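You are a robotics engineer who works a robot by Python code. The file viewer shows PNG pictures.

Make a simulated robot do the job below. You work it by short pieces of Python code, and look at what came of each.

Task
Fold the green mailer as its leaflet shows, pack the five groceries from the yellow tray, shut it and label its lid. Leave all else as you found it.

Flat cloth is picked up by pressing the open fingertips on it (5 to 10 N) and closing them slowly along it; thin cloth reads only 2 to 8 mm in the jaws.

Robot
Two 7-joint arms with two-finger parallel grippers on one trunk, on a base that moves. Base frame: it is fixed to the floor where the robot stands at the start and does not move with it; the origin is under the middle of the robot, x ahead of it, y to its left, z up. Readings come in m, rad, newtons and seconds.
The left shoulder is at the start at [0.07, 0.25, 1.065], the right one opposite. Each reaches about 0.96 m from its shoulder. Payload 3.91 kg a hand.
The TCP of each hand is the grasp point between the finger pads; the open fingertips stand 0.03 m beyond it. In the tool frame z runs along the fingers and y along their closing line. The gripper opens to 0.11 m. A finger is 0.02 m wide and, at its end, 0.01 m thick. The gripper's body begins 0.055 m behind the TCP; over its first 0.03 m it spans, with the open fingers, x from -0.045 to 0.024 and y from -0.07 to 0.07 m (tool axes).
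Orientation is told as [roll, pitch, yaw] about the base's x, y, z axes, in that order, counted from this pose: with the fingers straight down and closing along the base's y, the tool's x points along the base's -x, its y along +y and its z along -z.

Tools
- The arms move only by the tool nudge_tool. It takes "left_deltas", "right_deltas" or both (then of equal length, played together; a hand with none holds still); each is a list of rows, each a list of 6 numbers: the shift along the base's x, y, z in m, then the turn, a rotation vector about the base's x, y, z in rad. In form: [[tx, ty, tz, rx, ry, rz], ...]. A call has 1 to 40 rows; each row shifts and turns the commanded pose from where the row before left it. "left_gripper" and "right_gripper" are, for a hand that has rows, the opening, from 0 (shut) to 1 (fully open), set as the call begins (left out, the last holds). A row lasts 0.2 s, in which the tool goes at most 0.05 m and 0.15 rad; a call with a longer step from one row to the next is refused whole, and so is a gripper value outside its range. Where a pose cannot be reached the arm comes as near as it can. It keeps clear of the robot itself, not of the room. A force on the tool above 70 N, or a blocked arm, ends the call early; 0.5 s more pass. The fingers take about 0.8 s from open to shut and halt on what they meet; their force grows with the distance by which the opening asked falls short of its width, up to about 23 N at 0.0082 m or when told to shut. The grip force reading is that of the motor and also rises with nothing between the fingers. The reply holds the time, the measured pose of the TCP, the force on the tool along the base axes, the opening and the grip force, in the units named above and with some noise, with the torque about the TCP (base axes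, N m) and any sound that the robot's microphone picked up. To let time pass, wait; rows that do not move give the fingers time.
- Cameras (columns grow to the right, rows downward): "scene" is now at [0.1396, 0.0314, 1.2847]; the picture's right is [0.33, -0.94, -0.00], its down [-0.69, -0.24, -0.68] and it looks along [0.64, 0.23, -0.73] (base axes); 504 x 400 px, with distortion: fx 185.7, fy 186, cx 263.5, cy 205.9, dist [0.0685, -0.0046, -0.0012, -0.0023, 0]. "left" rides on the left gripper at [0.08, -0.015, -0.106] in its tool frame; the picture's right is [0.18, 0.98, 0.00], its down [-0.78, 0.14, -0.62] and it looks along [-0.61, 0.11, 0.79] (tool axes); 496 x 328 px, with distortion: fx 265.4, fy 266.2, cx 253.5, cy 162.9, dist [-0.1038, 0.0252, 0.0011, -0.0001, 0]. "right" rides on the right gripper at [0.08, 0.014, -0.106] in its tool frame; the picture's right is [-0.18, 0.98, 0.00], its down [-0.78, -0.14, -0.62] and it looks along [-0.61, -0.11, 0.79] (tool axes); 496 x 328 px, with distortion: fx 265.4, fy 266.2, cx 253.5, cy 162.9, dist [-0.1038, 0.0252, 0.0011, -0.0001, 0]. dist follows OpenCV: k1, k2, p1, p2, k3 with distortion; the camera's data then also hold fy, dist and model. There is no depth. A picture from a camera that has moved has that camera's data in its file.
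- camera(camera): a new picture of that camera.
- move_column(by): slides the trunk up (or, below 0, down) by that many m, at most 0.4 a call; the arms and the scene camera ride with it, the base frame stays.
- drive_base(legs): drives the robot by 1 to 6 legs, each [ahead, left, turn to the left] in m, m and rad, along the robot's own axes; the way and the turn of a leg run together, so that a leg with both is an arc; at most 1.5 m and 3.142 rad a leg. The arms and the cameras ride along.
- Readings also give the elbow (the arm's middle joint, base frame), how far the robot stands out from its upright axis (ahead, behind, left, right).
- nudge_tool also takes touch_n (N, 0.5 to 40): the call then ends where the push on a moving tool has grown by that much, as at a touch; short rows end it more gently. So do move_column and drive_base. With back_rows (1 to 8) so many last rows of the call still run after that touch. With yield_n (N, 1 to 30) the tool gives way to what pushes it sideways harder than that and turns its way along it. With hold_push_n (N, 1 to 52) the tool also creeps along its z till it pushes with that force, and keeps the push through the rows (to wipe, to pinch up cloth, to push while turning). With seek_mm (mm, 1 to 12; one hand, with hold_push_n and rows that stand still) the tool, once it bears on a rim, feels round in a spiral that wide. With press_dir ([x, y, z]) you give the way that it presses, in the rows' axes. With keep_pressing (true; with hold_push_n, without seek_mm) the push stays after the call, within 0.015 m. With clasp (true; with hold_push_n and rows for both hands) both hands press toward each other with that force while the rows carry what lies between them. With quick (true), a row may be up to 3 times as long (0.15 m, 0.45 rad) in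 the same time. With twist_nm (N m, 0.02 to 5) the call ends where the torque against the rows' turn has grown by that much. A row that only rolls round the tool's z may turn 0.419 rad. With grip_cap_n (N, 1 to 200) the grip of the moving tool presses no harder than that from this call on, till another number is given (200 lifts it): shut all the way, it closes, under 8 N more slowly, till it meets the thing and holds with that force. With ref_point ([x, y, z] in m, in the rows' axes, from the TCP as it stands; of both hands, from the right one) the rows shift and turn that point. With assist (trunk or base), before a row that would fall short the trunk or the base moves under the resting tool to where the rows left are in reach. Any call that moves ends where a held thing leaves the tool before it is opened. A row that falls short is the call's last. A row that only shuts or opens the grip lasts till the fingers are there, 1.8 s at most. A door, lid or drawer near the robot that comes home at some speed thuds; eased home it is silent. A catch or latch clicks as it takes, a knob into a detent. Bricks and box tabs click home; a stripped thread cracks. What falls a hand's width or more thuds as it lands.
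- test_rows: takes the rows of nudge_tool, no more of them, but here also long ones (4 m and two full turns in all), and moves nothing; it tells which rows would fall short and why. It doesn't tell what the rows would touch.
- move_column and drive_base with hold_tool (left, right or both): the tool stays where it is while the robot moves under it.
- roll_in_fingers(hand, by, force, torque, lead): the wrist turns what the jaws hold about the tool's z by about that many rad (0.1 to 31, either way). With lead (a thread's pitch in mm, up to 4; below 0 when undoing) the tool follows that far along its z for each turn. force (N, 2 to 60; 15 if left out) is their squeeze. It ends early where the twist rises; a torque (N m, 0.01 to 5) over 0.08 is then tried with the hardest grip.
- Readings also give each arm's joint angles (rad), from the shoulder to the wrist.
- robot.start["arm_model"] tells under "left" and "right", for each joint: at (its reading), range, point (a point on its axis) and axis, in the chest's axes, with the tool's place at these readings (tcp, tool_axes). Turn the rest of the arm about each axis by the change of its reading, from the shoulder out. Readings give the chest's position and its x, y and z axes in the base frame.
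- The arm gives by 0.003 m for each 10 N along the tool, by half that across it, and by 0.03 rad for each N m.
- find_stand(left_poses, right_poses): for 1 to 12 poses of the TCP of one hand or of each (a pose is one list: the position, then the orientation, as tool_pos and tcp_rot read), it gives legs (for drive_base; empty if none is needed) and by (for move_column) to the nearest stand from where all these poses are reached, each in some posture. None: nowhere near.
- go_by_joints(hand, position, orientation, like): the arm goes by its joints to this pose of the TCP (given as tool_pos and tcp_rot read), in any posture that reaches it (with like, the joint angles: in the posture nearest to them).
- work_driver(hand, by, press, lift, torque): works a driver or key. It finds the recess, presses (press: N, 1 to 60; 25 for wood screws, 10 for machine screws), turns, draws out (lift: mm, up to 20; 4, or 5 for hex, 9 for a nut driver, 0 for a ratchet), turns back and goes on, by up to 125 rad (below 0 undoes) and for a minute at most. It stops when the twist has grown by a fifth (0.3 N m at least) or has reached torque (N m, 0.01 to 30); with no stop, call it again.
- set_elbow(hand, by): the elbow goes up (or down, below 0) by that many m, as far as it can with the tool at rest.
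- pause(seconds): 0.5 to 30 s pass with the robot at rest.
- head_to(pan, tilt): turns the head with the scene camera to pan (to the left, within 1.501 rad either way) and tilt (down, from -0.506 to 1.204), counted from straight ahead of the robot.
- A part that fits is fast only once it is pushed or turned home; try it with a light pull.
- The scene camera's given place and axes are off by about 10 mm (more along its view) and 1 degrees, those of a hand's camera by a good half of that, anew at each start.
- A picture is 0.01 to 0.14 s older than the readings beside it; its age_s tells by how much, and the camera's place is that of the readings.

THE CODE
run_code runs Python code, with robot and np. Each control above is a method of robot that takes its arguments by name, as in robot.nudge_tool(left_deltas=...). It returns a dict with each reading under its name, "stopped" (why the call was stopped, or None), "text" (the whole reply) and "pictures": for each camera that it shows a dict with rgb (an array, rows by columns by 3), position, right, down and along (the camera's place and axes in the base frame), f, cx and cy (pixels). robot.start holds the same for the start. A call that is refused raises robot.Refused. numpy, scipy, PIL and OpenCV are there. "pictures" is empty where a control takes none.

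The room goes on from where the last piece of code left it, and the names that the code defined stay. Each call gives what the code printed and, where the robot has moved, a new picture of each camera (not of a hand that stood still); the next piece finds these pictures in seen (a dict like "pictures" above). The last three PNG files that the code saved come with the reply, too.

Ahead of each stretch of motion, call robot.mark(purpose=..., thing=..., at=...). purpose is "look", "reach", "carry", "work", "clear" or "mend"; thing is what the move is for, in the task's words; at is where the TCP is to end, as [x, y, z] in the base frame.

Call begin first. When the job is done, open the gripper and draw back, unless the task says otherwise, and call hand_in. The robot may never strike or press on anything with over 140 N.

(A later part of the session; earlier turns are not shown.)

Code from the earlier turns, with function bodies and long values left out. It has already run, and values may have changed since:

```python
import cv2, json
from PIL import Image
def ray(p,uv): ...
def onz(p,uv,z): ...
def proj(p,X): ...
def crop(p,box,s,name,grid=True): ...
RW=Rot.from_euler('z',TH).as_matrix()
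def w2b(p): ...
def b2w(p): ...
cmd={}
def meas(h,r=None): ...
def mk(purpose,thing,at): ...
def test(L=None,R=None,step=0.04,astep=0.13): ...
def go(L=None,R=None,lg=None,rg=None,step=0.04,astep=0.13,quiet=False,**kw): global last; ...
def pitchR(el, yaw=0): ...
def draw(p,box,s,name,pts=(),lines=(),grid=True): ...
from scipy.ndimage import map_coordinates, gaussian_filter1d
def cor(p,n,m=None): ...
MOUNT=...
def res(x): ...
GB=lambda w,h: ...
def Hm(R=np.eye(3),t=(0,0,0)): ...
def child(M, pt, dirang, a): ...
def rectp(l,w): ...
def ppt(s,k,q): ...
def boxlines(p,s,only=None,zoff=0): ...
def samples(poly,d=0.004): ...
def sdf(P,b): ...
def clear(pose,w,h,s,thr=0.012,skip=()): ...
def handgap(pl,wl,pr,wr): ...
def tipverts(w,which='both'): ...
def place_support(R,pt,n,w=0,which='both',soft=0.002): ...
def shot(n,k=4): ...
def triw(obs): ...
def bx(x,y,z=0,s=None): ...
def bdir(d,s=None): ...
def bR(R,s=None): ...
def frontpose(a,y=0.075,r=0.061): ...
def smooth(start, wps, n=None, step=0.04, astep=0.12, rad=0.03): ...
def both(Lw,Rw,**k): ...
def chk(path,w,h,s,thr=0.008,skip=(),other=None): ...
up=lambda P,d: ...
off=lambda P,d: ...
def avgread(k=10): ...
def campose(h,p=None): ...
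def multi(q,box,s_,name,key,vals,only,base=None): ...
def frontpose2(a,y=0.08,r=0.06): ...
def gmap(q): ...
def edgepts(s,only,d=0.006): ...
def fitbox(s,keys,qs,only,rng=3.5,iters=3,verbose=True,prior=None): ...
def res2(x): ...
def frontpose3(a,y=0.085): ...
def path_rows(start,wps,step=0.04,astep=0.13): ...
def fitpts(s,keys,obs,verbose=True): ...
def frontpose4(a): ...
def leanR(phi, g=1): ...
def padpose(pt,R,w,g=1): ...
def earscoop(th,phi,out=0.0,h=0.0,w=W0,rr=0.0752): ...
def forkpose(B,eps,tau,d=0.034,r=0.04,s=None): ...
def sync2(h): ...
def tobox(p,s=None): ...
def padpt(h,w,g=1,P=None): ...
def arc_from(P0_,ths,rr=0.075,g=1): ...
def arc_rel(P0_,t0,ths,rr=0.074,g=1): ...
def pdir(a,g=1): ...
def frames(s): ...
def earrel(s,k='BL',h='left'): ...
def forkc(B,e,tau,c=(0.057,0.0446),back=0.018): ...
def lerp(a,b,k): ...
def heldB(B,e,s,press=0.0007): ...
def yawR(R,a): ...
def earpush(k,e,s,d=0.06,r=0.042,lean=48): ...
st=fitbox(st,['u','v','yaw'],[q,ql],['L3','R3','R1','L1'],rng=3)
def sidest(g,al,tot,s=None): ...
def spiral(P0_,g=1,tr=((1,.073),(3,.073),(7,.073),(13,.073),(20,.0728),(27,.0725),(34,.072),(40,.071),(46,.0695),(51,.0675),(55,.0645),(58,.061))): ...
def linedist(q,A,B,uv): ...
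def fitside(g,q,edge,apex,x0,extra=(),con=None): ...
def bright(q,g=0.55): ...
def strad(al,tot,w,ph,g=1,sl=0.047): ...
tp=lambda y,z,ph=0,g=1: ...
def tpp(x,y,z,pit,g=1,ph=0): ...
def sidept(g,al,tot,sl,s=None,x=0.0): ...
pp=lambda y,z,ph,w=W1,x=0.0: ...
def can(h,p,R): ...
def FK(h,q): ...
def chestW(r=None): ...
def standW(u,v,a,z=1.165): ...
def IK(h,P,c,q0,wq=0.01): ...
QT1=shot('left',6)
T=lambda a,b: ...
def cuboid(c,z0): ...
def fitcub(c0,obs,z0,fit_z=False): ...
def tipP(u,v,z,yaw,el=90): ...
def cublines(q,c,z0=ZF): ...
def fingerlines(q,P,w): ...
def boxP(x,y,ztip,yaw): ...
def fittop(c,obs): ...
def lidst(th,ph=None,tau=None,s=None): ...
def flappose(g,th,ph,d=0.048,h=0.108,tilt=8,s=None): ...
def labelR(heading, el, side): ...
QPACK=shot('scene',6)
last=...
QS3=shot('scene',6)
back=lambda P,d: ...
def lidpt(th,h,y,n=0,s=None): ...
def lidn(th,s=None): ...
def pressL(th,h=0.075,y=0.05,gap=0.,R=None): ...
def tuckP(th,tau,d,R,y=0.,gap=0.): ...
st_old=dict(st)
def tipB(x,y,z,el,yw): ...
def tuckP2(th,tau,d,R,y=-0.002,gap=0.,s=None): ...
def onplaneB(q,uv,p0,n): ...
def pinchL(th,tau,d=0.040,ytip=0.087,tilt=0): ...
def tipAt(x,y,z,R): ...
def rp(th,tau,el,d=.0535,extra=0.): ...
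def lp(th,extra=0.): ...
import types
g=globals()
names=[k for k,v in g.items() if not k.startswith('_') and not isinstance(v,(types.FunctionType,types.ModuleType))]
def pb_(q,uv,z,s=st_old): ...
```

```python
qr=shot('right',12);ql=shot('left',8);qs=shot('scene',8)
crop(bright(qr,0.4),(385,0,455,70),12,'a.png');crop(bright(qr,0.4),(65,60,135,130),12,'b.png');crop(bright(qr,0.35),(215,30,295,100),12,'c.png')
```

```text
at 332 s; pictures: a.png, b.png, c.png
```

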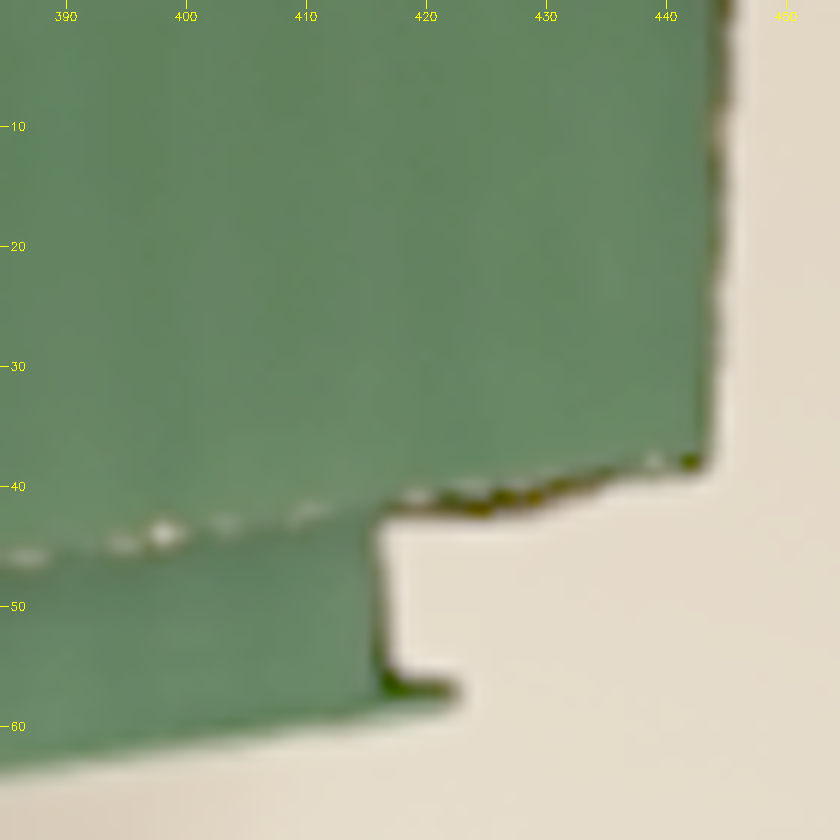

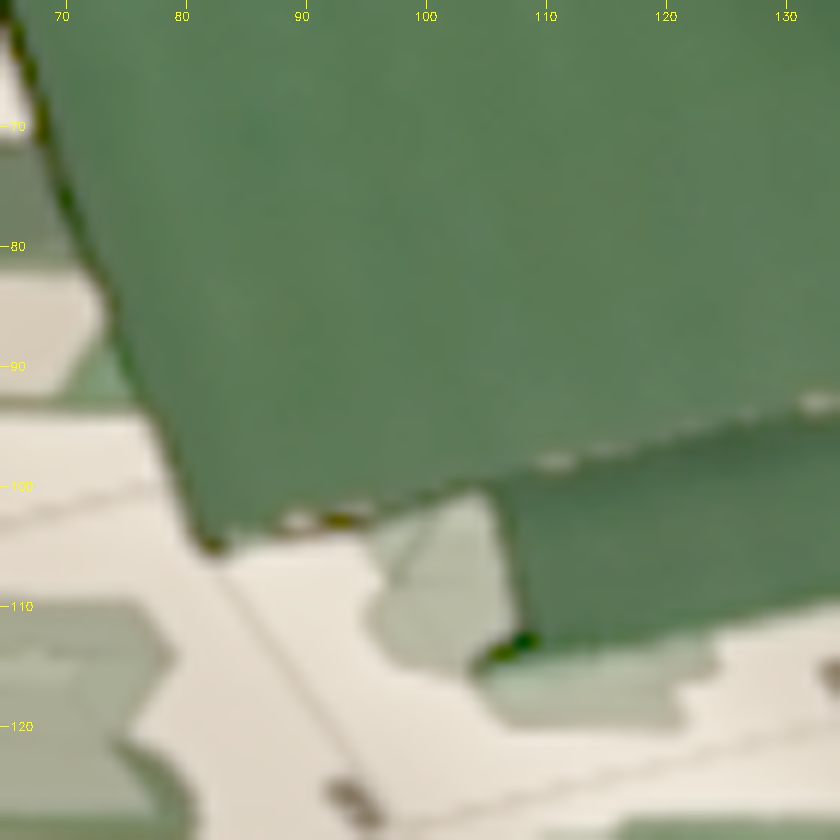

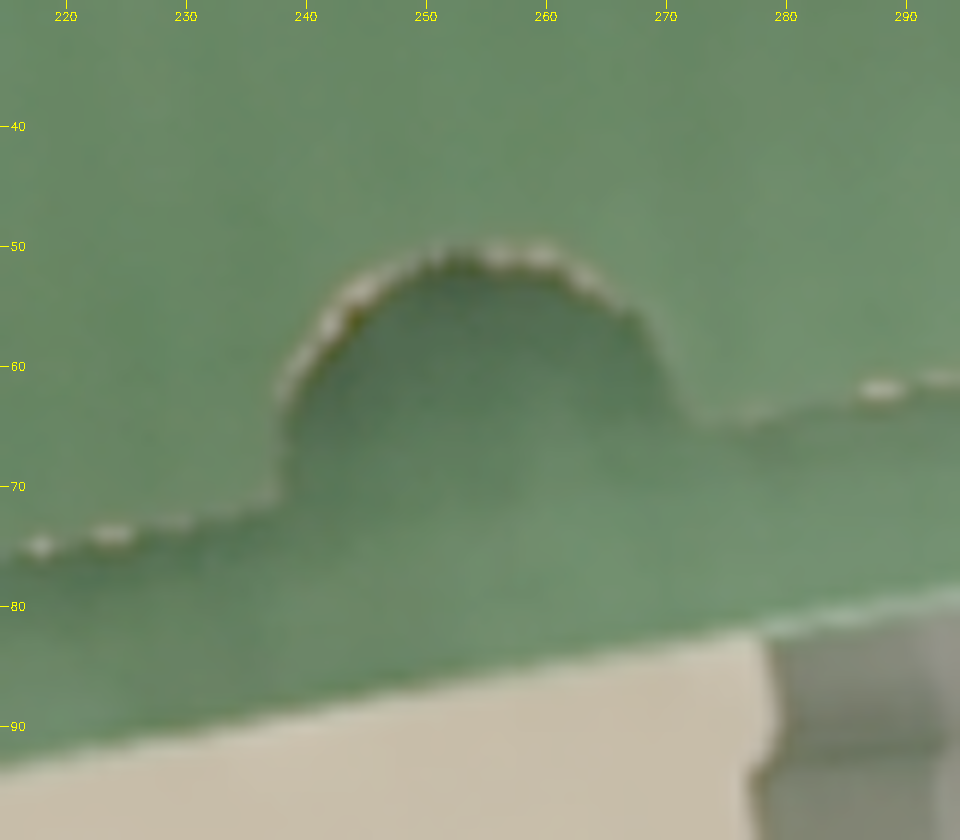

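```python
s=lidst(86,92,90)
obs=[(qr,'F',[.075,.1215,0],(81.5,105.5)),(qr,'F',[.075,-.1215,0],(443.7,38.5)),(qr,'F',[.075,0,0],(254.7,68.3)),(ql,'L1',[.0752,-.081,0],(436,99)),
 (qs,'L1',[.0752,-.081,0],(219,183.5)),(qs,'R1',[.0752,.081,0],(285.2,186.3)),(qs,'L1',[.0752,.081,0],(207,216.3))]
sf=fitpts(s,['u','v','yaw'],obs)
def onx(q,uv,x,s):
    d=b2w(ray(q,[uv])[0]);o=b2w(q['position']);ob=tobox(o,s);db=tobox(o+d,s)-ob;return (ob+db*(x-ob[0])/db[0]).round(4)
for nm,uv,x in(('wall L',(443.7,38.5),-.0813),('wall L low',(445.3,0),-.0813),('wall R',(81.5,105.5),-.0813),('wall R low',(65,62),-.0813),('wall mid',(272,64.7),-.080),('notch bottom',(253,51),-.080),('lid L',(422.8,58.5),-.075),('lid R',(103.7,115.8),-.075),('lid mid',(255,85.6),-.075),('tuckL low',(416,43.5),-.075),('tuckL hi',(417,54),-.075),('tuckR low',(105.6,101.5),-.075),('tuckR hi',(108.2,111.3),-.075)):
    print(nm,onx(qr,uv,x,sf))
# subpixel edges of the tuck's ends
im=qr['rgb'].astype(float)[...,0]
for y in range(43,56):
    a=im[y,410:424];lo,hi=a[:3].mean(),a[-3:].mean();print(y,round(410+((hi-a)/(hi-lo)).clip(0,1).sum()-.5,2),end='; ')
print()
for y in range(102,113):
    a=im[y,101:114];lo,hi=a[-3:].mean(),a[:2].mean();print(y,round(101+((a-lo)/(hi-lo)).clip(0,1).sum()-.5,2),end='; ')
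```

```text
{'u': 0.5478, 'v': 0.0584, 'yaw': -0.0231} [-0.6 -3.3 -1.7 -3.6  0.8 -3.2 -0.9 -1.3  0.5  0.2  0.5  0.7  0.1  0.1]
wall L [-0.0813  0.1219  0.0772]
wall L low [-0.0813  0.1217  0.0549]
wall R [-0.0813 -0.1211  0.0771]
wall R low [-0.0813 -0.1209  0.048 ]
wall mid [-0.08    0.0104  0.0766]
notch bottom [-0.08   -0.      0.0664]
lid L [-0.075   0.112   0.0885]
lid R [-0.075  -0.112   0.0879]
lid mid [-0.075  -0.0026  0.0881]
tuckL low [-0.075   0.107   0.0783]
tuckL hi [-0.075   0.1078  0.085 ]
tuckR low [-0.075  -0.1067  0.0786]
tuckR hi [-0.075  -0.1074  0.0855]
43 416.7; 44 416.61; 45 416.48; 46 416.58; 47 416.8; 48 416.85; 49 416.94; 50 417.06; 51 417.13; 52 417.19; 53 417.28; 54 417.4; 55 418.06; 
102 105.33; 103 105.61; 104 105.74; 105 106.03; 106 106.37; 107 106.63; 108 106.7; 109 106.85; 110 107.05; 111 107.23; 112 106.95;
at 332 s; pictures: none, as the robot has not moved
```

```python
st.update(u=sf['u'],v=sf['v'],yaw=sf['yaw']);BY=np.degrees(st['yaw']);QBLK=qr
P=cmd['left'];pm=meas('left')[0]
tgt=np.array([pm[0]+0.0005,pm[1],pm[2]+0.004])
mk('mend','lid of the green mailer',tgt)
go(L=[(tgt,P[1],3),(tgt,P[1],2)])
qs=shot('scene');ql=shot('left');qr=shot('right',8)
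crop(bright(qs),(190,170,310,250),8,'a.png')
crop(bright(ql),(0,0,496,328),2,'b.png')
crop(bright(qr),(0,0,496,200),2,'c.png')
```

```text
t=332.9 stopped=None
 L p=[0.5759 0.0913 0.9767] z=[ 0.02 -0.03 -1.  ] y=[ 0.75  0.66 -0.  ] F=[0.5 0.9 0.3] T=[-0.    0.03 -0.01] w=0.0002 gf=17.6 q=[ 1.34  0.47 -1.22  1.57  1.35 -1.77  0.17]
 R p=[0.4121 0.0442 0.9786] z=[ 0.97  0.02 -0.25] y=[-0.02  1.    0.  ] F=[ 0.   0.5 -0.9] T=[-0.    0.02  0.03] w=0.0000 gf=18.2 q=[ 1.69 -0.05 -2.06  2.15  0.37 -1.98  2.25]
  left_mean force: [-0.38, 0.48, -0.41]
  right_mean force: [-0.08, -0.03, -0.07]
  left joints allow a turn about the tool's z of: [3.142, -2.793]
at 333 s; pictures: scene, left, a.png, b.png, c.png
```

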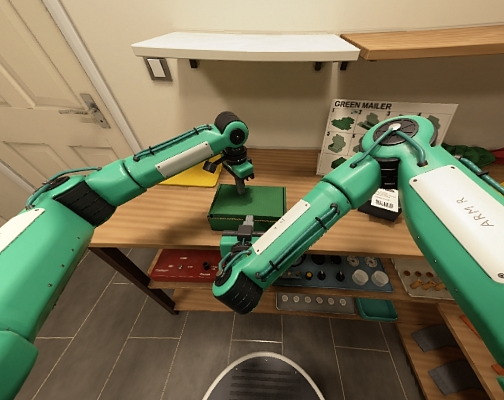

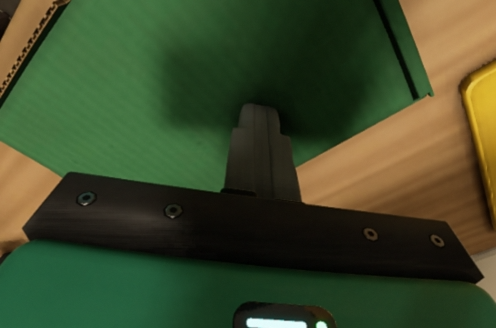

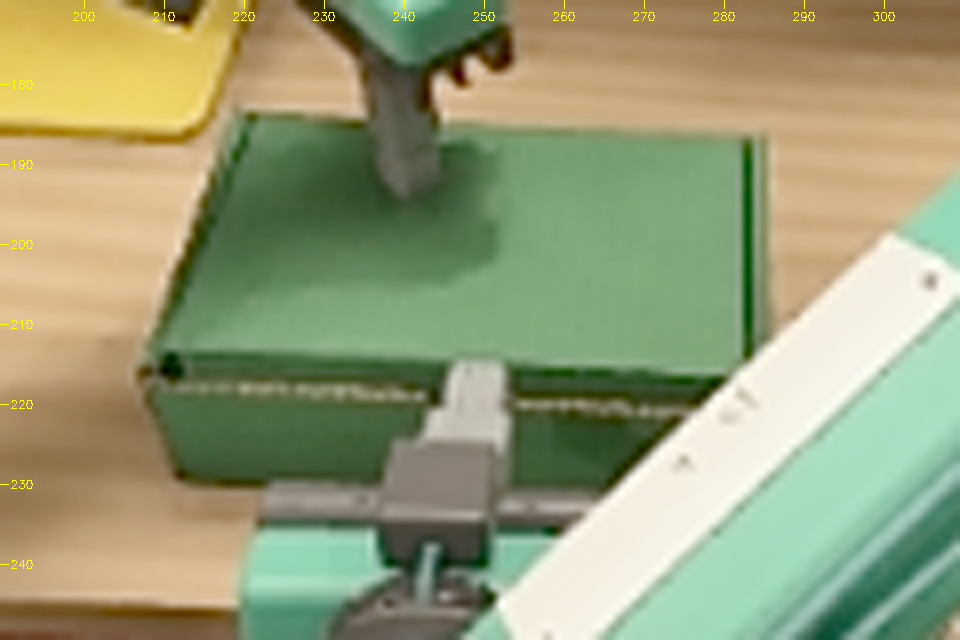

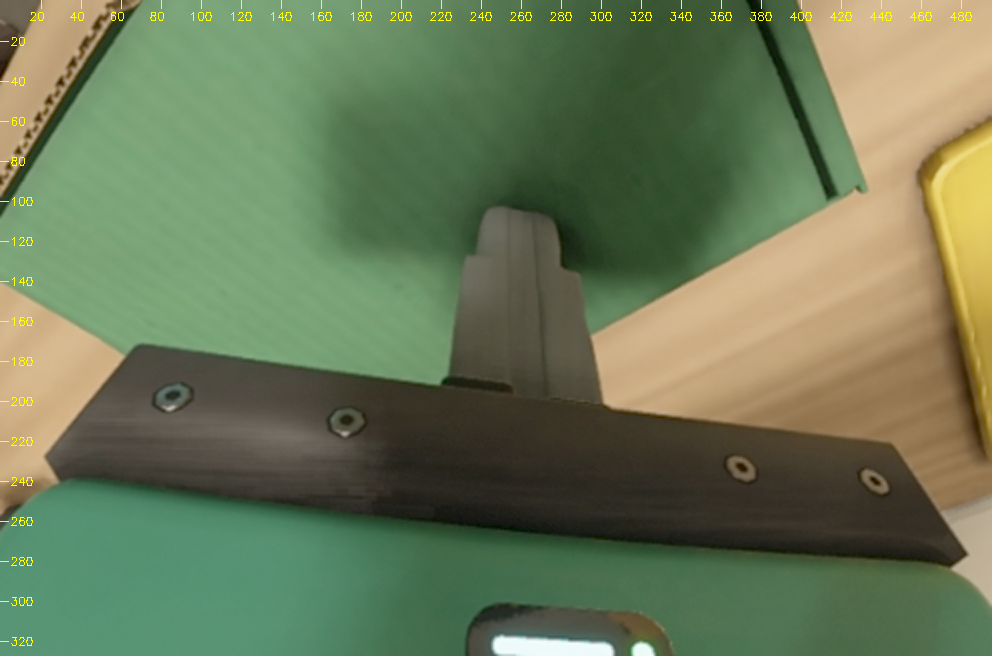

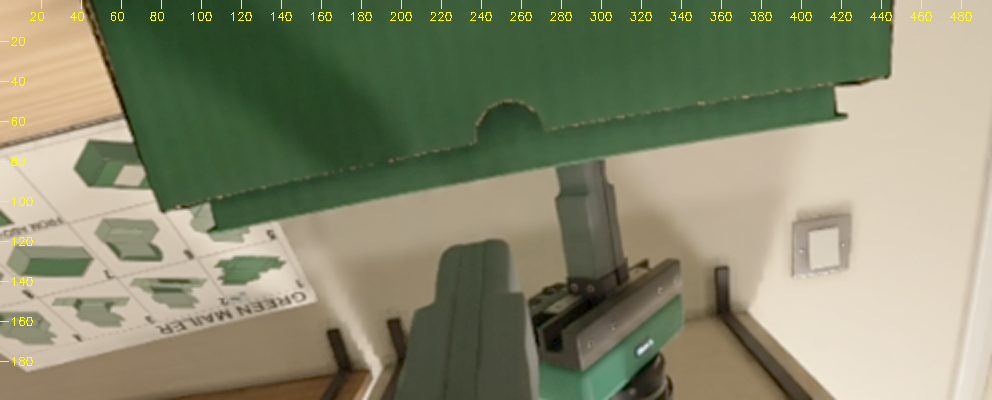

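```python
sync2('left');s86=lidst(86,92,90)
Rv=pitchR(98,BY-80);PV=tipAt(-0.052,0.068,0.100,Rv)
cam=PV[0]+Rv@MOUNT['left'][0];print('cam',tobox(cam).round(3))
P0=cmd['left'];pv=smooth(P0,[up(P0,0.008),PV],step=0.03,astep=0.13,rad=0.01)
chk(pv,0,'left',s86,thr=0.008,other=(cmd['right'],0))
t=test(L=pv)
if 'every row' in t['text']:
    mk('look','tuck of the lid',PV[0])
    go(L=pv)
    ql=shot('left',16)
    draw(bright(ql),(0,0,496,328),2,'a.png',lines=boxlines(ql,s86,only=['T','F']))
    uv=proj(ql,w2b(bx(-0.072,0.108,0.05)))[0];print(uv)
    x0=int(uv[0])-45;y0=max(0,int(uv[1])-40)
    crop(bright(ql,0.35),(x0,y0,x0+90,y0+85),11,'b.png')
```

```text
cam [-0.077  0.125  0.246]
6 rows: every row is in reach
t=334.6 stopped=None
 L p=[0.496  0.1241 0.99  ] z=[-0.02  0.14 -0.99] y=[0.99 0.15 0.  ] F=[-0.5  1.  -0.5] T=[-0.   -0.01  0.01] w=0.0002 gf=17.9 q=[ 1.53  0.58 -1.48  1.81  1.52 -1.79 -0.21]
 R p=[0.4121 0.0445 0.9783] z=[ 0.97  0.02 -0.25] y=[-0.02  1.    0.  ] F=[ 0.7 -0.3  0.1] T=[0.01 0.04 0.01] w=0.0000 gf=18.2 q=[ 1.69 -0.05 -2.06  2.15  0.37 -1.98  2.25]
  left joints allow a turn about the tool's z of: [2.793, -3.142]
Traceback (most recent call last):
  File "code192", line 10, in <module>
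    ql=shot('left',16)
  File "code15", line 42, in shot
    def shot(n,k=4): return cor(camavg(n,k),n)
                                ~~~~~~^^^^^
  File "code8", line 2, in camavg
    ps=[cam(n) for _ in range(k)]
        ~~~^^^
TypeError: 'numpy.ndarray' object is not callable
at 335 s; pictures: scene, left
```

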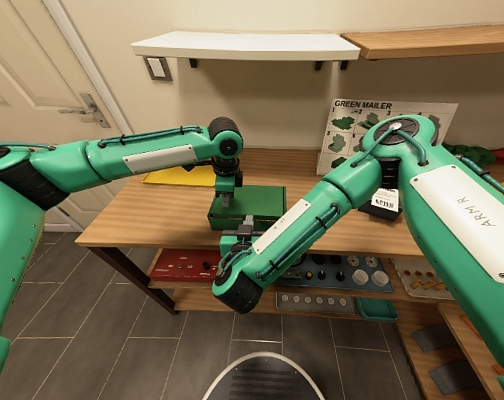

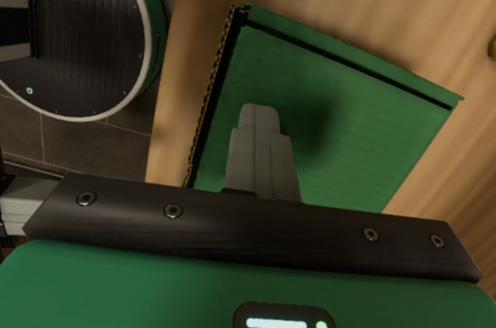

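```python
def cam(n): return robot.camera(camera=n)['pictures'][n]
ql=shot('left',16)
draw(bright(ql),(0,0,496,328),2,'a.png',lines=boxlines(ql,s86,only=['T','F']))
uv=proj(ql,w2b(bx(-0.072,0.108,0.05)))[0];print(uv)
crop(bright(ql,0.3),(200,0,290,85),11,'b.png')
crop(bright(ql,0.3),(165,60,255,200),7,'c.png')
```

```text
[247.2033  29.28  ]
at 335 s; pictures: a.png, b.png, c.png
```

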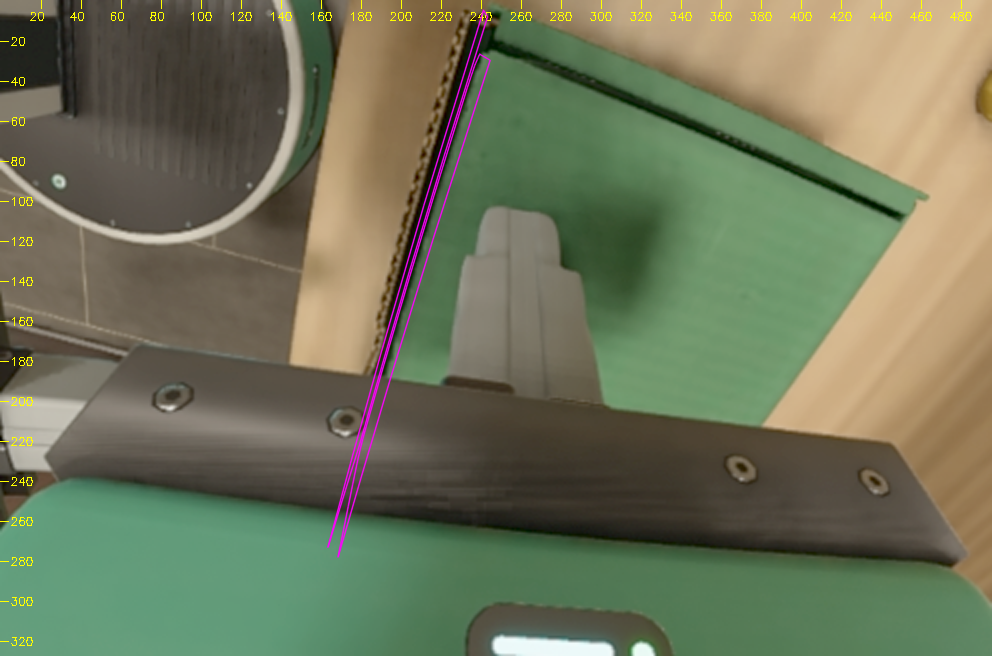

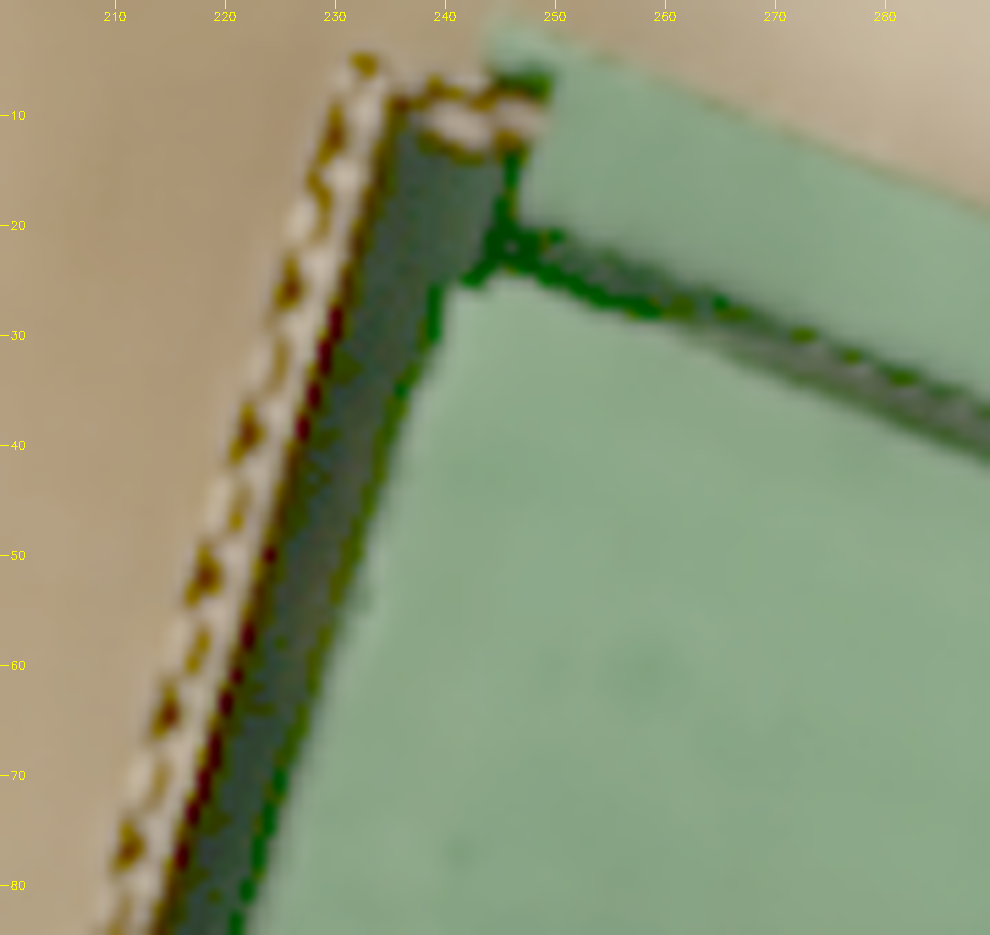

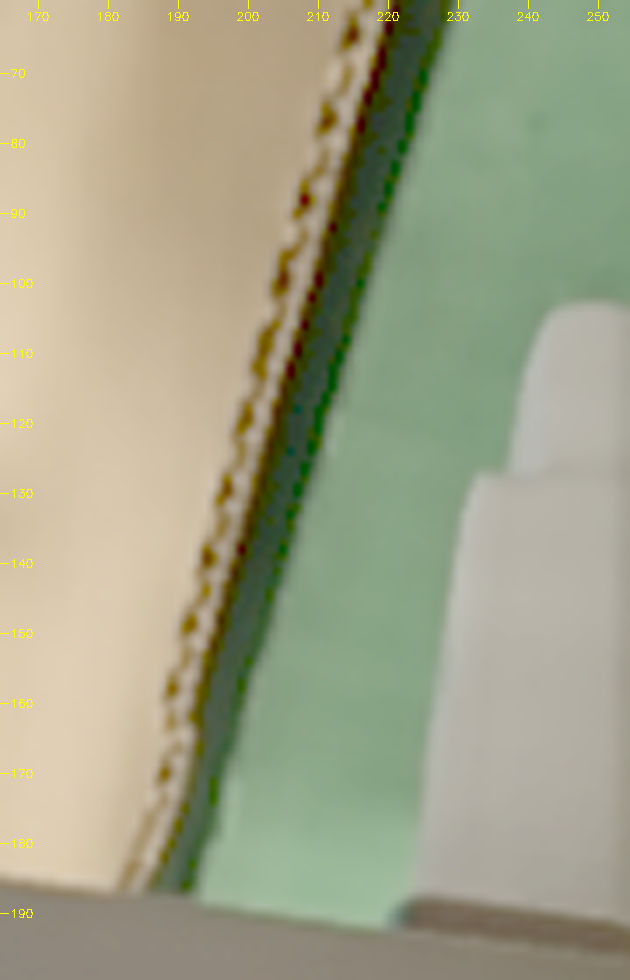

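```python
ps=[cam('left') for _ in range(40)]
A=np.mean([p['rgb'].astype(float) for p in ps],0)
print(A[12:60:3,226:244,1].round(0).astype(int))
print(A[12:60:3,226:244,0].round(0).astype(int))
B=(np.clip(A/14,0,1)**0.8*255).astype(np.uint8)
crop(B,(200,0,290,85),11,'a.png');crop(B,(165,60,255,200),7,'b.png')
print(tobox(b2w(ql['position'])))
```

```text
[[41 44 40 14  2 16 40 37 14  4  5  5  4  7 18 31 42 40]
 [42 40 17 30 62 76 55 19  2  4  4  4  5  5  6  7  8  9]
 [49 62 40 15 32 46 20  2  3  4  4  5  6  6  7  8  9 10]
 [61 62 34 29 46 21  2  3  4  4  5  5  6  6  7  8  9  8]
 [12 38 72 79 39  6  3  4  5  4  4  5  6  7  8  9  8  4]
 [11 30 57 33  6  1  3  3  4  5  5  6  6  6 21 54 68 64]
 [57 76 43  8  1  3  3  3  4  5  5  6  6 11 35 66 74 72]
 [39 34  9  0  2  2  3  3  4  5  6  7 15 36 61 72 70 69]
 [46 14  0  2  3  3  3  4  5  5  8 28 59 71 70 68 67 66]
 [20  1  2  2  3  4  5  5  6  7 23 51 66 65 64 63 63 63]
 [ 1  2  2  2  3  4  5  6  7 18 38 55 61 61 60 60 60 61]
 [ 1  2  3  3  4  5  6  7 17 39 55 63 63 62 61 60 61 61]
 [ 2  3  3  4  5  6  7 20 44 57 63 64 63 63 62 62 62 62]
 [ 3  4  4  5  6  7 15 41 68 67 64 63 63 62 62 61 62 63]
 [ 4  4  6  6  8 15 28 41 66 68 65 63 62 61 61 61 62 63]
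 [ 4  5  6  7 14 31 54 69 70 65 63 62 62 62 62 61 63 64]]
[[63 65 58 28 13 28 54 48 20  5  4  3  4  9 24 41 54 51]
 [63 59 32 45 79 94 71 28  4  3  2  2  2  2  3  3  4  4]
 [72 83 57 29 47 60 31  6  3  2  2  1  2  2  3  3  4  4]
 [84 85 55 49 61 31  6  3  2  2  2  2  2  2  3  3  4  4]
 [27 55 92 99 53 12  4  3  2  2  1  2  2  2  2  2  2  0]
 [23 45 74 47 13  3  2  1  2  2  2  2  2  0  8 35 45 40]
 [76 96 59 16  3  2  1  1  1  2  2  2  1  0 17 41 45 42]
 [56 48 17  2  1  1  1  1  2  2  2  1  5 19 37 44 41 40]
 [62 24  3  2  1  1  1  2  2  2  1 16 39 46 42 39 38 38]
 [29  4  2  1  2  2  3  3  2  1 11 32 42 37 35 35 34 34]
 [ 4  1  1  1  2  3  3  3  3  8 22 32 36 34 32 31 30 31]
 [ 2  1  1  1  2  3  3  2  8 23 34 38 36 35 34 32 32 32]
 [ 1  1  1  2  3  3  2 10 28 35 38 38 36 35 35 34 34 34]
 [ 2  2  3  3  4  3  7 26 46 41 37 36 36 35 34 34 34 35]
 [ 2  3  4  5  4  7 15 22 41 41 37 36 34 34 33 33 34 35]
 [ 3  3  5  4  7 17 33 44 42 37 35 35 34 34 34 34 35 35]]
[-0.0747  0.1163  0.2436]
at 335 s; pictures: a.png, b.png
```

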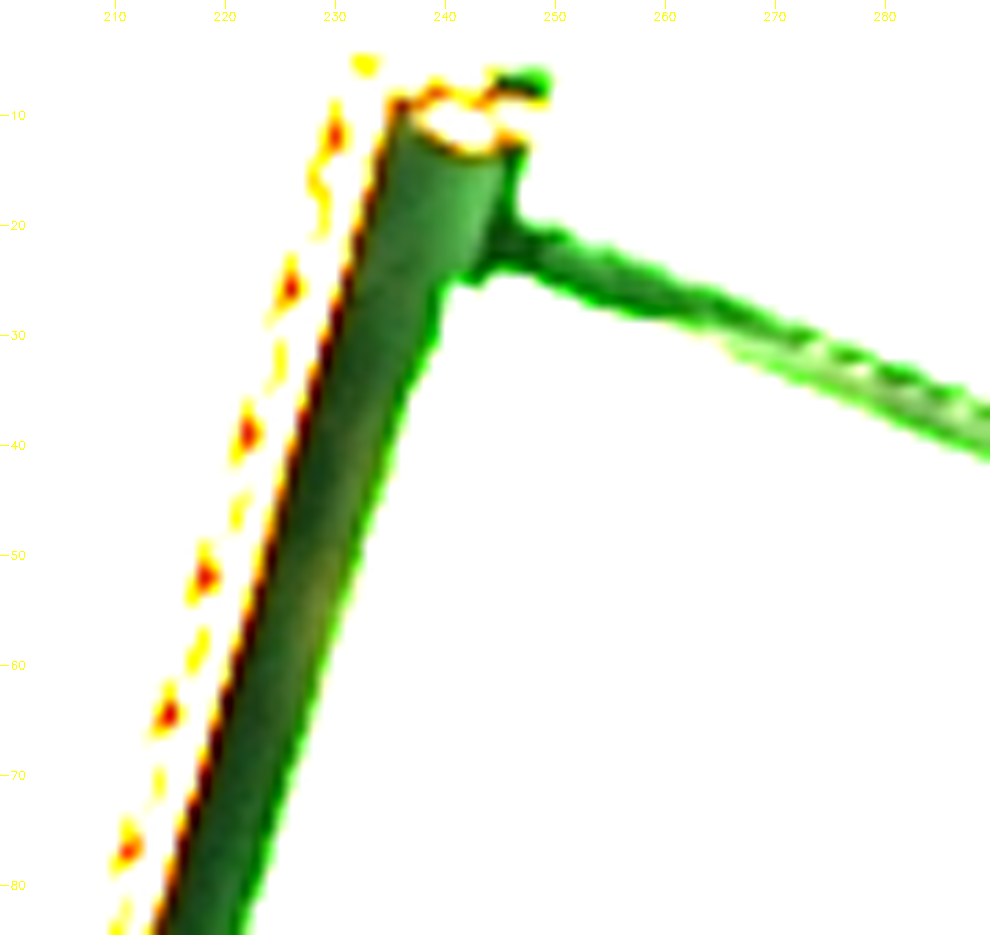

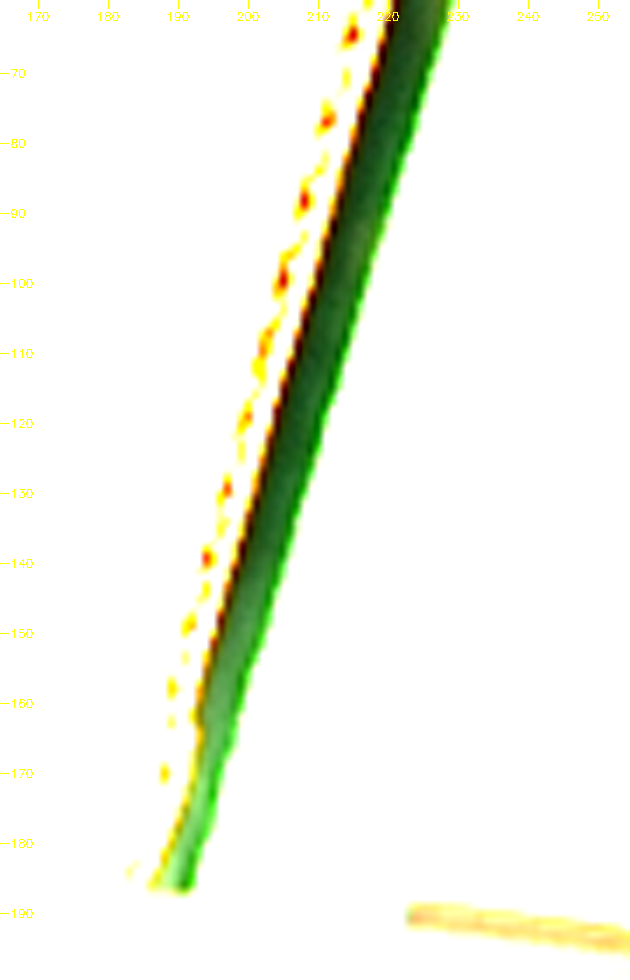

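```python
ps=[cam('right') for _ in range(48)]
qa=dict(ps[0]);A=np.mean([p['rgb'].astype(float) for p in ps],0)
for key in ['position','right','down','along']: qa[key]=np.mean([q[key] for q in ps],0)
qa=cor(qa,'right');G=A[...,1]
from scipy.ndimage import gaussian_filter1d
def rect(x0,z0,z1,lean,ys,nz=24):
    zs=np.linspace(z0,z1,nz);Y,Z=np.meshgrid(ys,zs);X=x0+(z1-Z)*np.tan(np.radians(lean))
    P=np.array([bx(a,b,c) for a,b,c in zip(X.ravel(),Y.ravel(),Z.ravel())]);uv=proj(qa,P@RW.T)
    return map_coordinates(G,[uv[:,1],uv[:,0]],order=3).reshape(Y.shape)
ys=np.arange(-0.103,0.103,0.0004)
out=[]
for nm,x0,z0,z1 in(('tuck',-.0755,.0792,.0858),('wall',-.0813,.066,.0745),('wall2',-.0813,.057,.0745)):
    I=rect(x0,z0,z1,0,ys);I=I-gaussian_filter1d(I,12,axis=1);out.append(np.repeat(I,3,0))
    # shift of the stripes between the lower and upper half, by position
    F=np.abs(np.fft.rfft(I.mean(0)*np.hanning(len(ys)),8192));f=np.fft.rfftfreq(8192,0.0004);m=(f>90)&(f<400);f0=f[m][F[m].argmax()]
    res=[]
    for yc in np.arange(-0.09,0.091,0.02):
        if nm!='tuck' and abs(yc)<0.025: continue
        w=np.exp(-0.5*((ys-yc)/0.009)**2);c=(I*w*np.exp(-2j*np.pi*f0*ys)).sum(1);ph=np.unwrap(np.angle(c));zs=np.linspace(z0,z1,len(ph))
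        res.append((yc,-np.polyfit(zs,ph,1)[0]/(2*np.pi*f0),np.abs(c).mean()))
    res=np.array(res);print(nm,'period',round(1/f0,4));print(res.round(3).T)
    k=np.polyfit(res[:,0],res[:,1],1,w=res[:,2])[0];D=x0-tobox(b2w(qa['position']))[0];print('lean inward deg',np.degrees(np.arctan(k*D)))
im=np.concatenate(out,0);Image.fromarray(cv2.resize(np.clip(128+im*60,0,255).astype(np.uint8),None,fx=2,fy=2)).save('a.png')
```

```text
tuck period 0.0076
[[-0.09  -0.07  -0.05  -0.03  -0.01   0.01   0.03   0.05   0.07   0.09 ]
 [-0.04  -0.028 -0.003  0.236  0.232  0.231  0.013  0.228  0.146 -0.059]
 [19.662 24.612 16.397 20.123 23.92  23.724 18.962 24.2   27.328 25.901]]
lean inward deg 3.178714425419675
wall period 0.0111
[[-0.09  -0.07  -0.05  -0.03   0.03   0.05   0.07   0.09 ]
 [ 0.379  0.58   0.521  0.331  0.819  0.656 -1.098  0.157]
 [ 7.567 11.357 10.756 22.497 12.164 11.703  7.571 14.447]]
lean inward deg -18.26422772357942
wall2 period 0.0077
[[-0.09  -0.07  -0.05  -0.03   0.03   0.05   0.07   0.09 ]
 [-0.046 -0.05  -0.027 -0.014  0.074  0.063  0.052 -0.009]
 [20.882 20.868 19.788 23.484 23.159 24.809 24.373 24.835]]
lean inward deg 5.024149082309418
at 335 s; pictures: a.png
```

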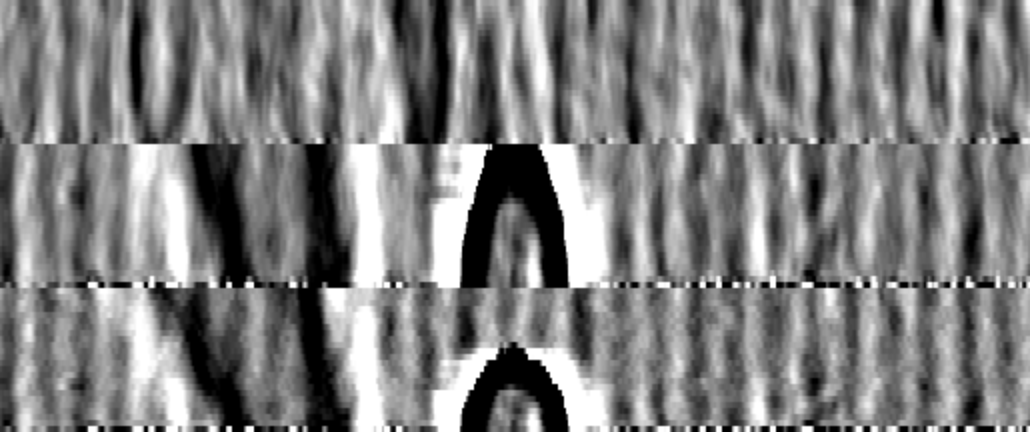

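```python
def synth(p,R,h='right'):
    q=dict(cam(h));Rb=RW@R@MOUNT[h][1];q['position']=w2b(np.array(p)+R@MOUNT[h][0]);q['right'],q['down'],q['along']=Rb.T
    return cor(q,h)
q320=synth([0.4307,0.0538,1.0018],pitchR(30,np.degrees(-0.068)+8.3))
s320=dict(st,u=0.5384,v=0.0552,yaw=-0.0674)
for tau in(86,88,90):
    M=frames(lidst(58,92,tau,s=s320))['T'][0]
    f=lambda uv:((onplaneB(q320,uv,M[:3,3],M[:3,2])-M[:3,3])@M[:3,:3])[:2]
    Rr=np.array([f(uv) for uv in[(106,197),(103.5,193),(95,178),(84,162),(76.5,150),(73,143)]]);Ll=np.array([f(uv) for uv in[(397,148),(399.5,141),(402.5,132),(415,94)]])
    print(tau,Rr.round(4).tolist(),Ll.round(4).tolist(),'taper',(np.polyfit(*Rr.T,1)[0]-np.polyfit(*Ll.T,1)[0])/2)
# present picture: subpixel ends of the tuck
def edge_pts(im,rows,x0,x1,bright_right):
    o=[]
    for y in rows:
        a=im[y,x0:x1];g=np.abs(np.diff(a));j=g.argmax();w=g[max(0,j-1):j+2]**2;o.append((x0+max(0,j-1)+0.5+(w*np.arange(len(w))).sum()/w.sum(),y))
    return o
im=A[...,0]
for nm,rows,x0,x1 in(('L',range(45,55),411,423),('R',range(102,112),102,113)):
    X=np.array([onx(qa,uv,-.0755,st) for uv in edge_pts(im,rows,x0,x1,0)]);print(nm,X[:,1],X[:,2],np.polyfit(X[:,2],X[:,1],1)[0])
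for nm,rows,x0,x1 in(('wallL',range(2,35),438,452),('wallR',range(40,100),52,86)):
    X=np.array([onx(qa,uv,-.0813,st) for uv in edge_pts(im,rows,x0,x1,0)]);print(nm,np.polyfit(X[:,2],X[:,1],1)[0])
```

```text
86 [[0.0062, -0.106], [0.0106, -0.1057], [0.0256, -0.1041], [0.0402, -0.1038], [0.05, -0.1033], [0.0553, -0.1025]] [[0.0054, 0.1082], [0.0121, 0.1082], [0.0204, 0.1081], [0.0506, 0.1077]] taper 0.03772295183307591
88 [[0.006, -0.1062], [0.0102, -0.106], [0.0248, -0.1048], [0.0392, -0.1049], [0.0489, -0.1046], [0.0542, -0.1039]] [[0.0053, 0.1083], [0.0118, 0.1086], [0.0197, 0.1087], [0.0494, 0.1093]] taper 0.01033695013654461
90 [[0.0058, -0.1063], [0.0099, -0.1062], [0.0242, -0.1054], [0.0382, -0.1059], [0.0479, -0.1058], [0.0531, -0.1053]] [[0.0051, 0.1085], [0.0114, 0.1089], [0.0192, 0.1093], [0.0484, 0.1107]] taper -0.017061395407769922
L [0.1068 0.1069 0.107  0.1072 0.1073 0.1074 0.1074 0.1075 0.1075 0.1075] [0.0775 0.0781 0.0788 0.0794 0.0801 0.0807 0.0813 0.082  0.0826 0.0832] 0.13067112690779847
R [-0.1057 -0.1059 -0.106  -0.1061 -0.1062 -0.1061 -0.1063 -0.1065 -0.1065 -0.1065] [0.0773 0.0779 0.0786 0.0793 0.08   0.0807 0.0814 0.0821 0.0828 0.0835] -0.12541453120289608
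wallL 0.006976592734217734
wallR -0.06841924829988125
at 335 s; pictures: none, as the robot has not moved
```

```python
for uv in[(450,110),(415,163),(381,212)]: print('back edge',tobox(b2w(onz(ql,[uv],st['z']+0.0775)[0])).round(4))
for uv in[(236,35),(214,115),(198,165)]: print('lid front',tobox(b2w(onz(ql,[uv],st['z']+0.0865)[0])).round(4))
for uv in[(228,32),(206,112),(193,157)]: print('wall inner',tobox(b2w(onz(ql,[uv],st['z']+0.076)[0])).round(4))
sync2('left');sync2('right')
RS=pitchR(90,BY-88);PS=tipAt(0.084+0.0095+0.002,-0.005,0.057,RS)
pl=smooth(cmd['left'],[(PS[0]+bdir([0.003,0,0.045]),RS),PS],step=0.035,rad=0.018)
RF=pitchR(4,BY+6);PF=tipAt(-0.0755-0.005,-0.02,0.0895,RF)
pr=smooth(cmd['right'],[PF],n=len(pl))
chk(pl,0,'left',s86,thr=0.006);chk(pr,0,'right',s86,thr=0.012)
t=test(L=pl,R=pr+[off(PF,bdir([0.007,0,0])),off(PF,bdir([0.012,0,0.03]))])
c=chestW();q=np.array(last['right_joint angles'])
for P in pr[-1:]+[off(PF,bdir([0.012,0,0.03]))]:
    q,e,m,el=IK('right',P,c,q);print(tobox(P[0]).round(3),q.round(2),round(e,3),round(m,2))
```

```text
back edge [0.0755 0.1127 0.0775]
back edge [0.0772 0.0683 0.0775]
back edge [0.0788 0.0185 0.0775]
lid front [-0.0773  0.1048  0.0865]
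lid front [-0.0757  0.0565  0.0865]
lid front [-0.0763  0.0184  0.0865]
wall inner [-0.0824  0.104   0.076 ]
wall inner [-0.0813  0.0528  0.076 ]
wall inner [-0.0814  0.0171  0.076 ]
left 6 [0.643 0.051 0.947] ['B/tip- 1.7', 'lid/tip- 1.7'] None
right 4 [0.43  0.04  0.959] ['F/tip- 11.9'] None
right 5 [0.434 0.039 0.955] ['F/tip- 7.2', 'lid/tip- 8.4', 'T/tip- 8.4'] None
right 6 [0.437 0.038 0.952] ['F/tip- 3.2', 'lid/tip- 4.4', 'T/tip- 4.4'] None
9 rows: every row is in reach
[-0.11  -0.023  0.092] [ 1.68 -0.08 -2.25  2.08  0.16 -1.97  2.33] 0.0 0.04
[-0.098 -0.023  0.122] [ 1.74 -0.05 -2.2   2.09  0.19 -1.93  2.29] 0.0 0.08
at 335 s; pictures: scene
```

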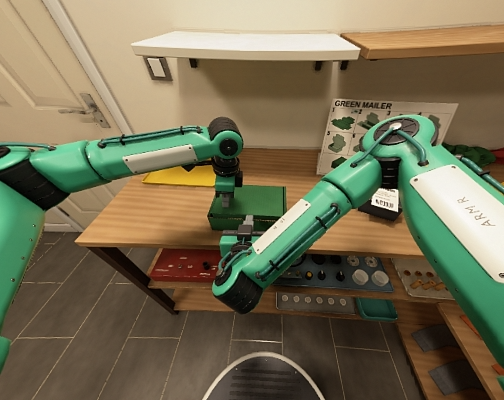

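```python
PS=tipAt(0.084+0.0095+0.0005,-0.012,0.057,RS)
pl=smooth(cmd['left'],[(PS[0]+bdir([0.005,0,0.045]),RS),PS],step=0.035,rad=0.018)
PF=tipAt(-0.0755-0.004,-0.015,0.0905,RF);pr=smooth(cmd['right'],[PF],n=len(pl))
mk('mend','lid of the green mailer',PF[0])
go(L=pl,R=pr)
print(tobox(meas('left')[0]),tobox(meas('right')[0]),tobox(campose('right')[0]),tobox(PF[0]))
qs=shot('scene');ql=shot('left');qr=shot('right')
draw(bright(ql),(0,0,496,328),2,'b.png',lines=boxlines(ql,s86,only=['lid','B']))
draw(bright(qr),(0,0,496,328),2,'c.png',lines=boxlines(qr,s86,only=['lid','F']))
```

```text
t=336.4 stopped=None
 L p=[0.6443 0.0453 0.9454] z=[-0. -0. -1.] y=[ 1.    0.01 -0.  ] F=[ 0.4  0.4 -0.2] T=[-0.02  0.01  0.02] w=0.0002 gf=17.9 q=[ 1.47  0.28 -1.47  1.2   1.45 -1.6  -0.65]
 R p=[0.4398 0.0428 0.9539] z=[ 0.99  0.08 -0.07] y=[-0.08  1.   -0.  ] F=[ 0.5 -0.1  0. ] T=[-0.04 -0.04 -0.02] w=0.0000 gf=17.8 q=[ 1.67 -0.09 -2.24  2.07  0.16 -1.97  2.32]
  left joints allow a turn about the tool's z of: [2.269, -3.665]
  right joints allow a turn about the tool's z of: [2.269, -1.222]
[ 0.0968 -0.0109  0.0852] [-0.1076 -0.0182  0.0937] [-0.1082 -0.0175  0.0936] [-0.1093 -0.0181  0.0926]
at 336 s; pictures: scene, right, left, b.png, c.png
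```

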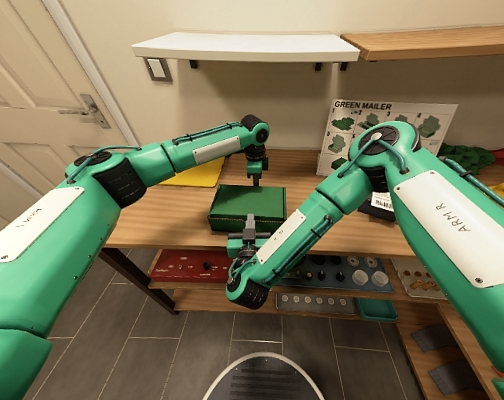

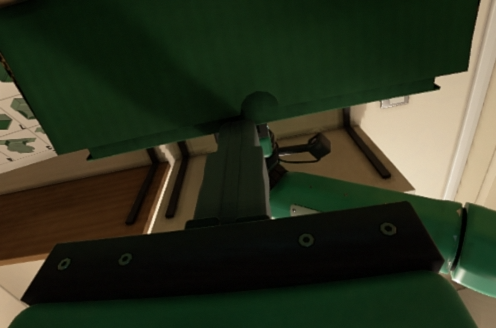

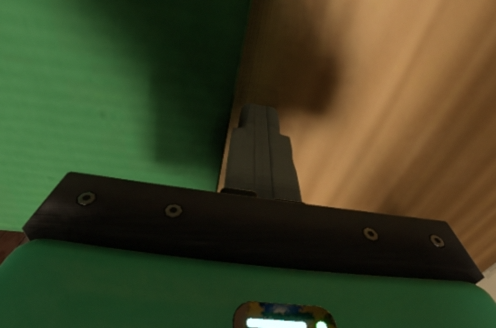

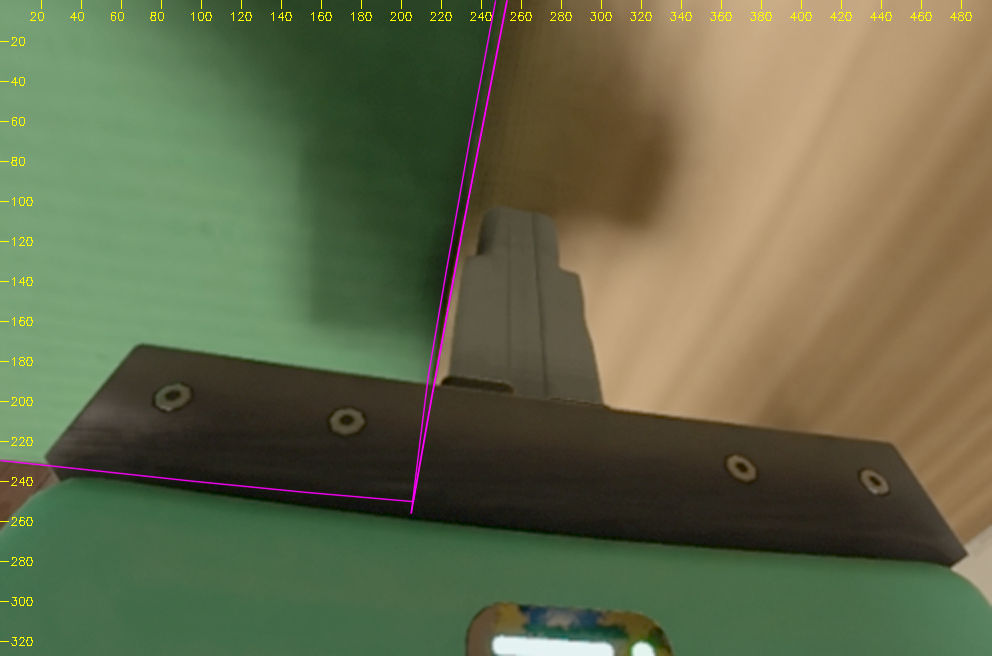

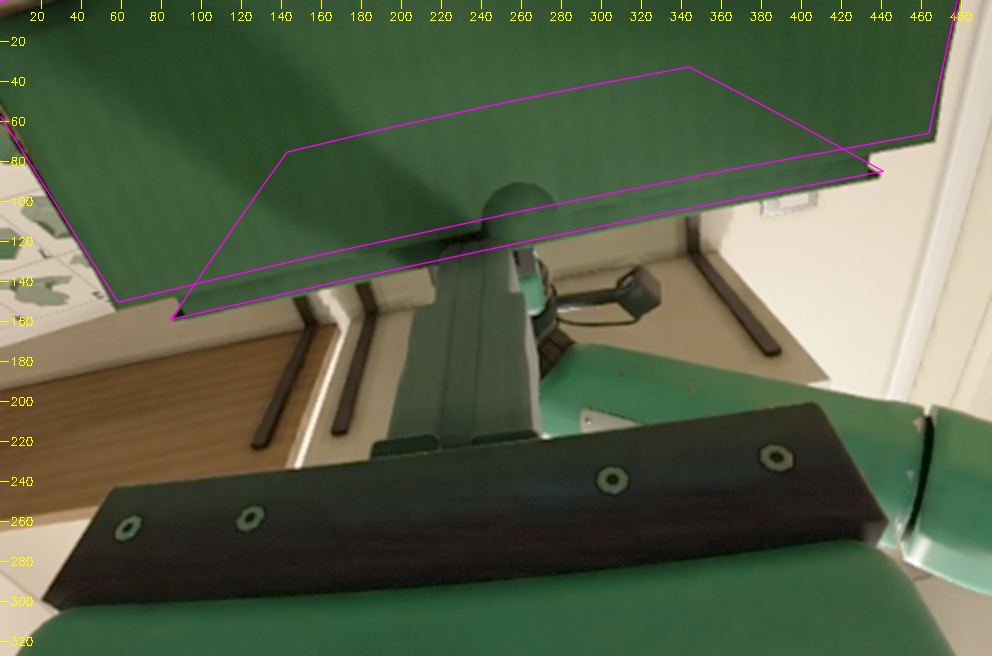

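```python
PLs=off(cmd['left'],bdir([-0.0035,0,0]));PRs=off(cmd['right'],bdir([0.0052,0,-0.0007]))
go(L=[PLs+(2,),PLs+(2,)],R=[PRs+(2,),PRs+(2,)])
print(tobox(meas('left')[0]),tobox(meas('right')[0]))
```

```text
t=337.8 stopped=None
 L p=[0.6398 0.0444 0.9458] z=[ 0.  0. -1.] y=[1.   0.01 0.  ] F=[ 1.6 -2.2  0.4] T=[ 0.01 -0.03  0.  ] w=0.0002 gf=17.9 q=[ 1.47  0.29 -1.47  1.23  1.45 -1.6  -0.64]
 R p=[0.4422 0.0421 0.9524] z=[ 0.99  0.08 -0.07] y=[-0.08  1.   -0.  ] F=[-3.4  1.3  3.7] T=[-0.01 -0.07 -0.01] w=0.0000 gf=18.3 q=[ 1.67 -0.09 -2.24  2.06  0.16 -1.96  2.31]
  left_mean force: [1.75, -0.45, 0.31]
  right_mean force: [-2.51, -0.15, 2.84]
  left joints allow a turn about the tool's z of: [2.269, -3.665]
  right joints allow a turn about the tool's z of: [2.269, -1.222]
[ 0.0923 -0.0119  0.0856] [-0.1052 -0.0188  0.0922]
at 338 s; pictures: scene, right, left
```

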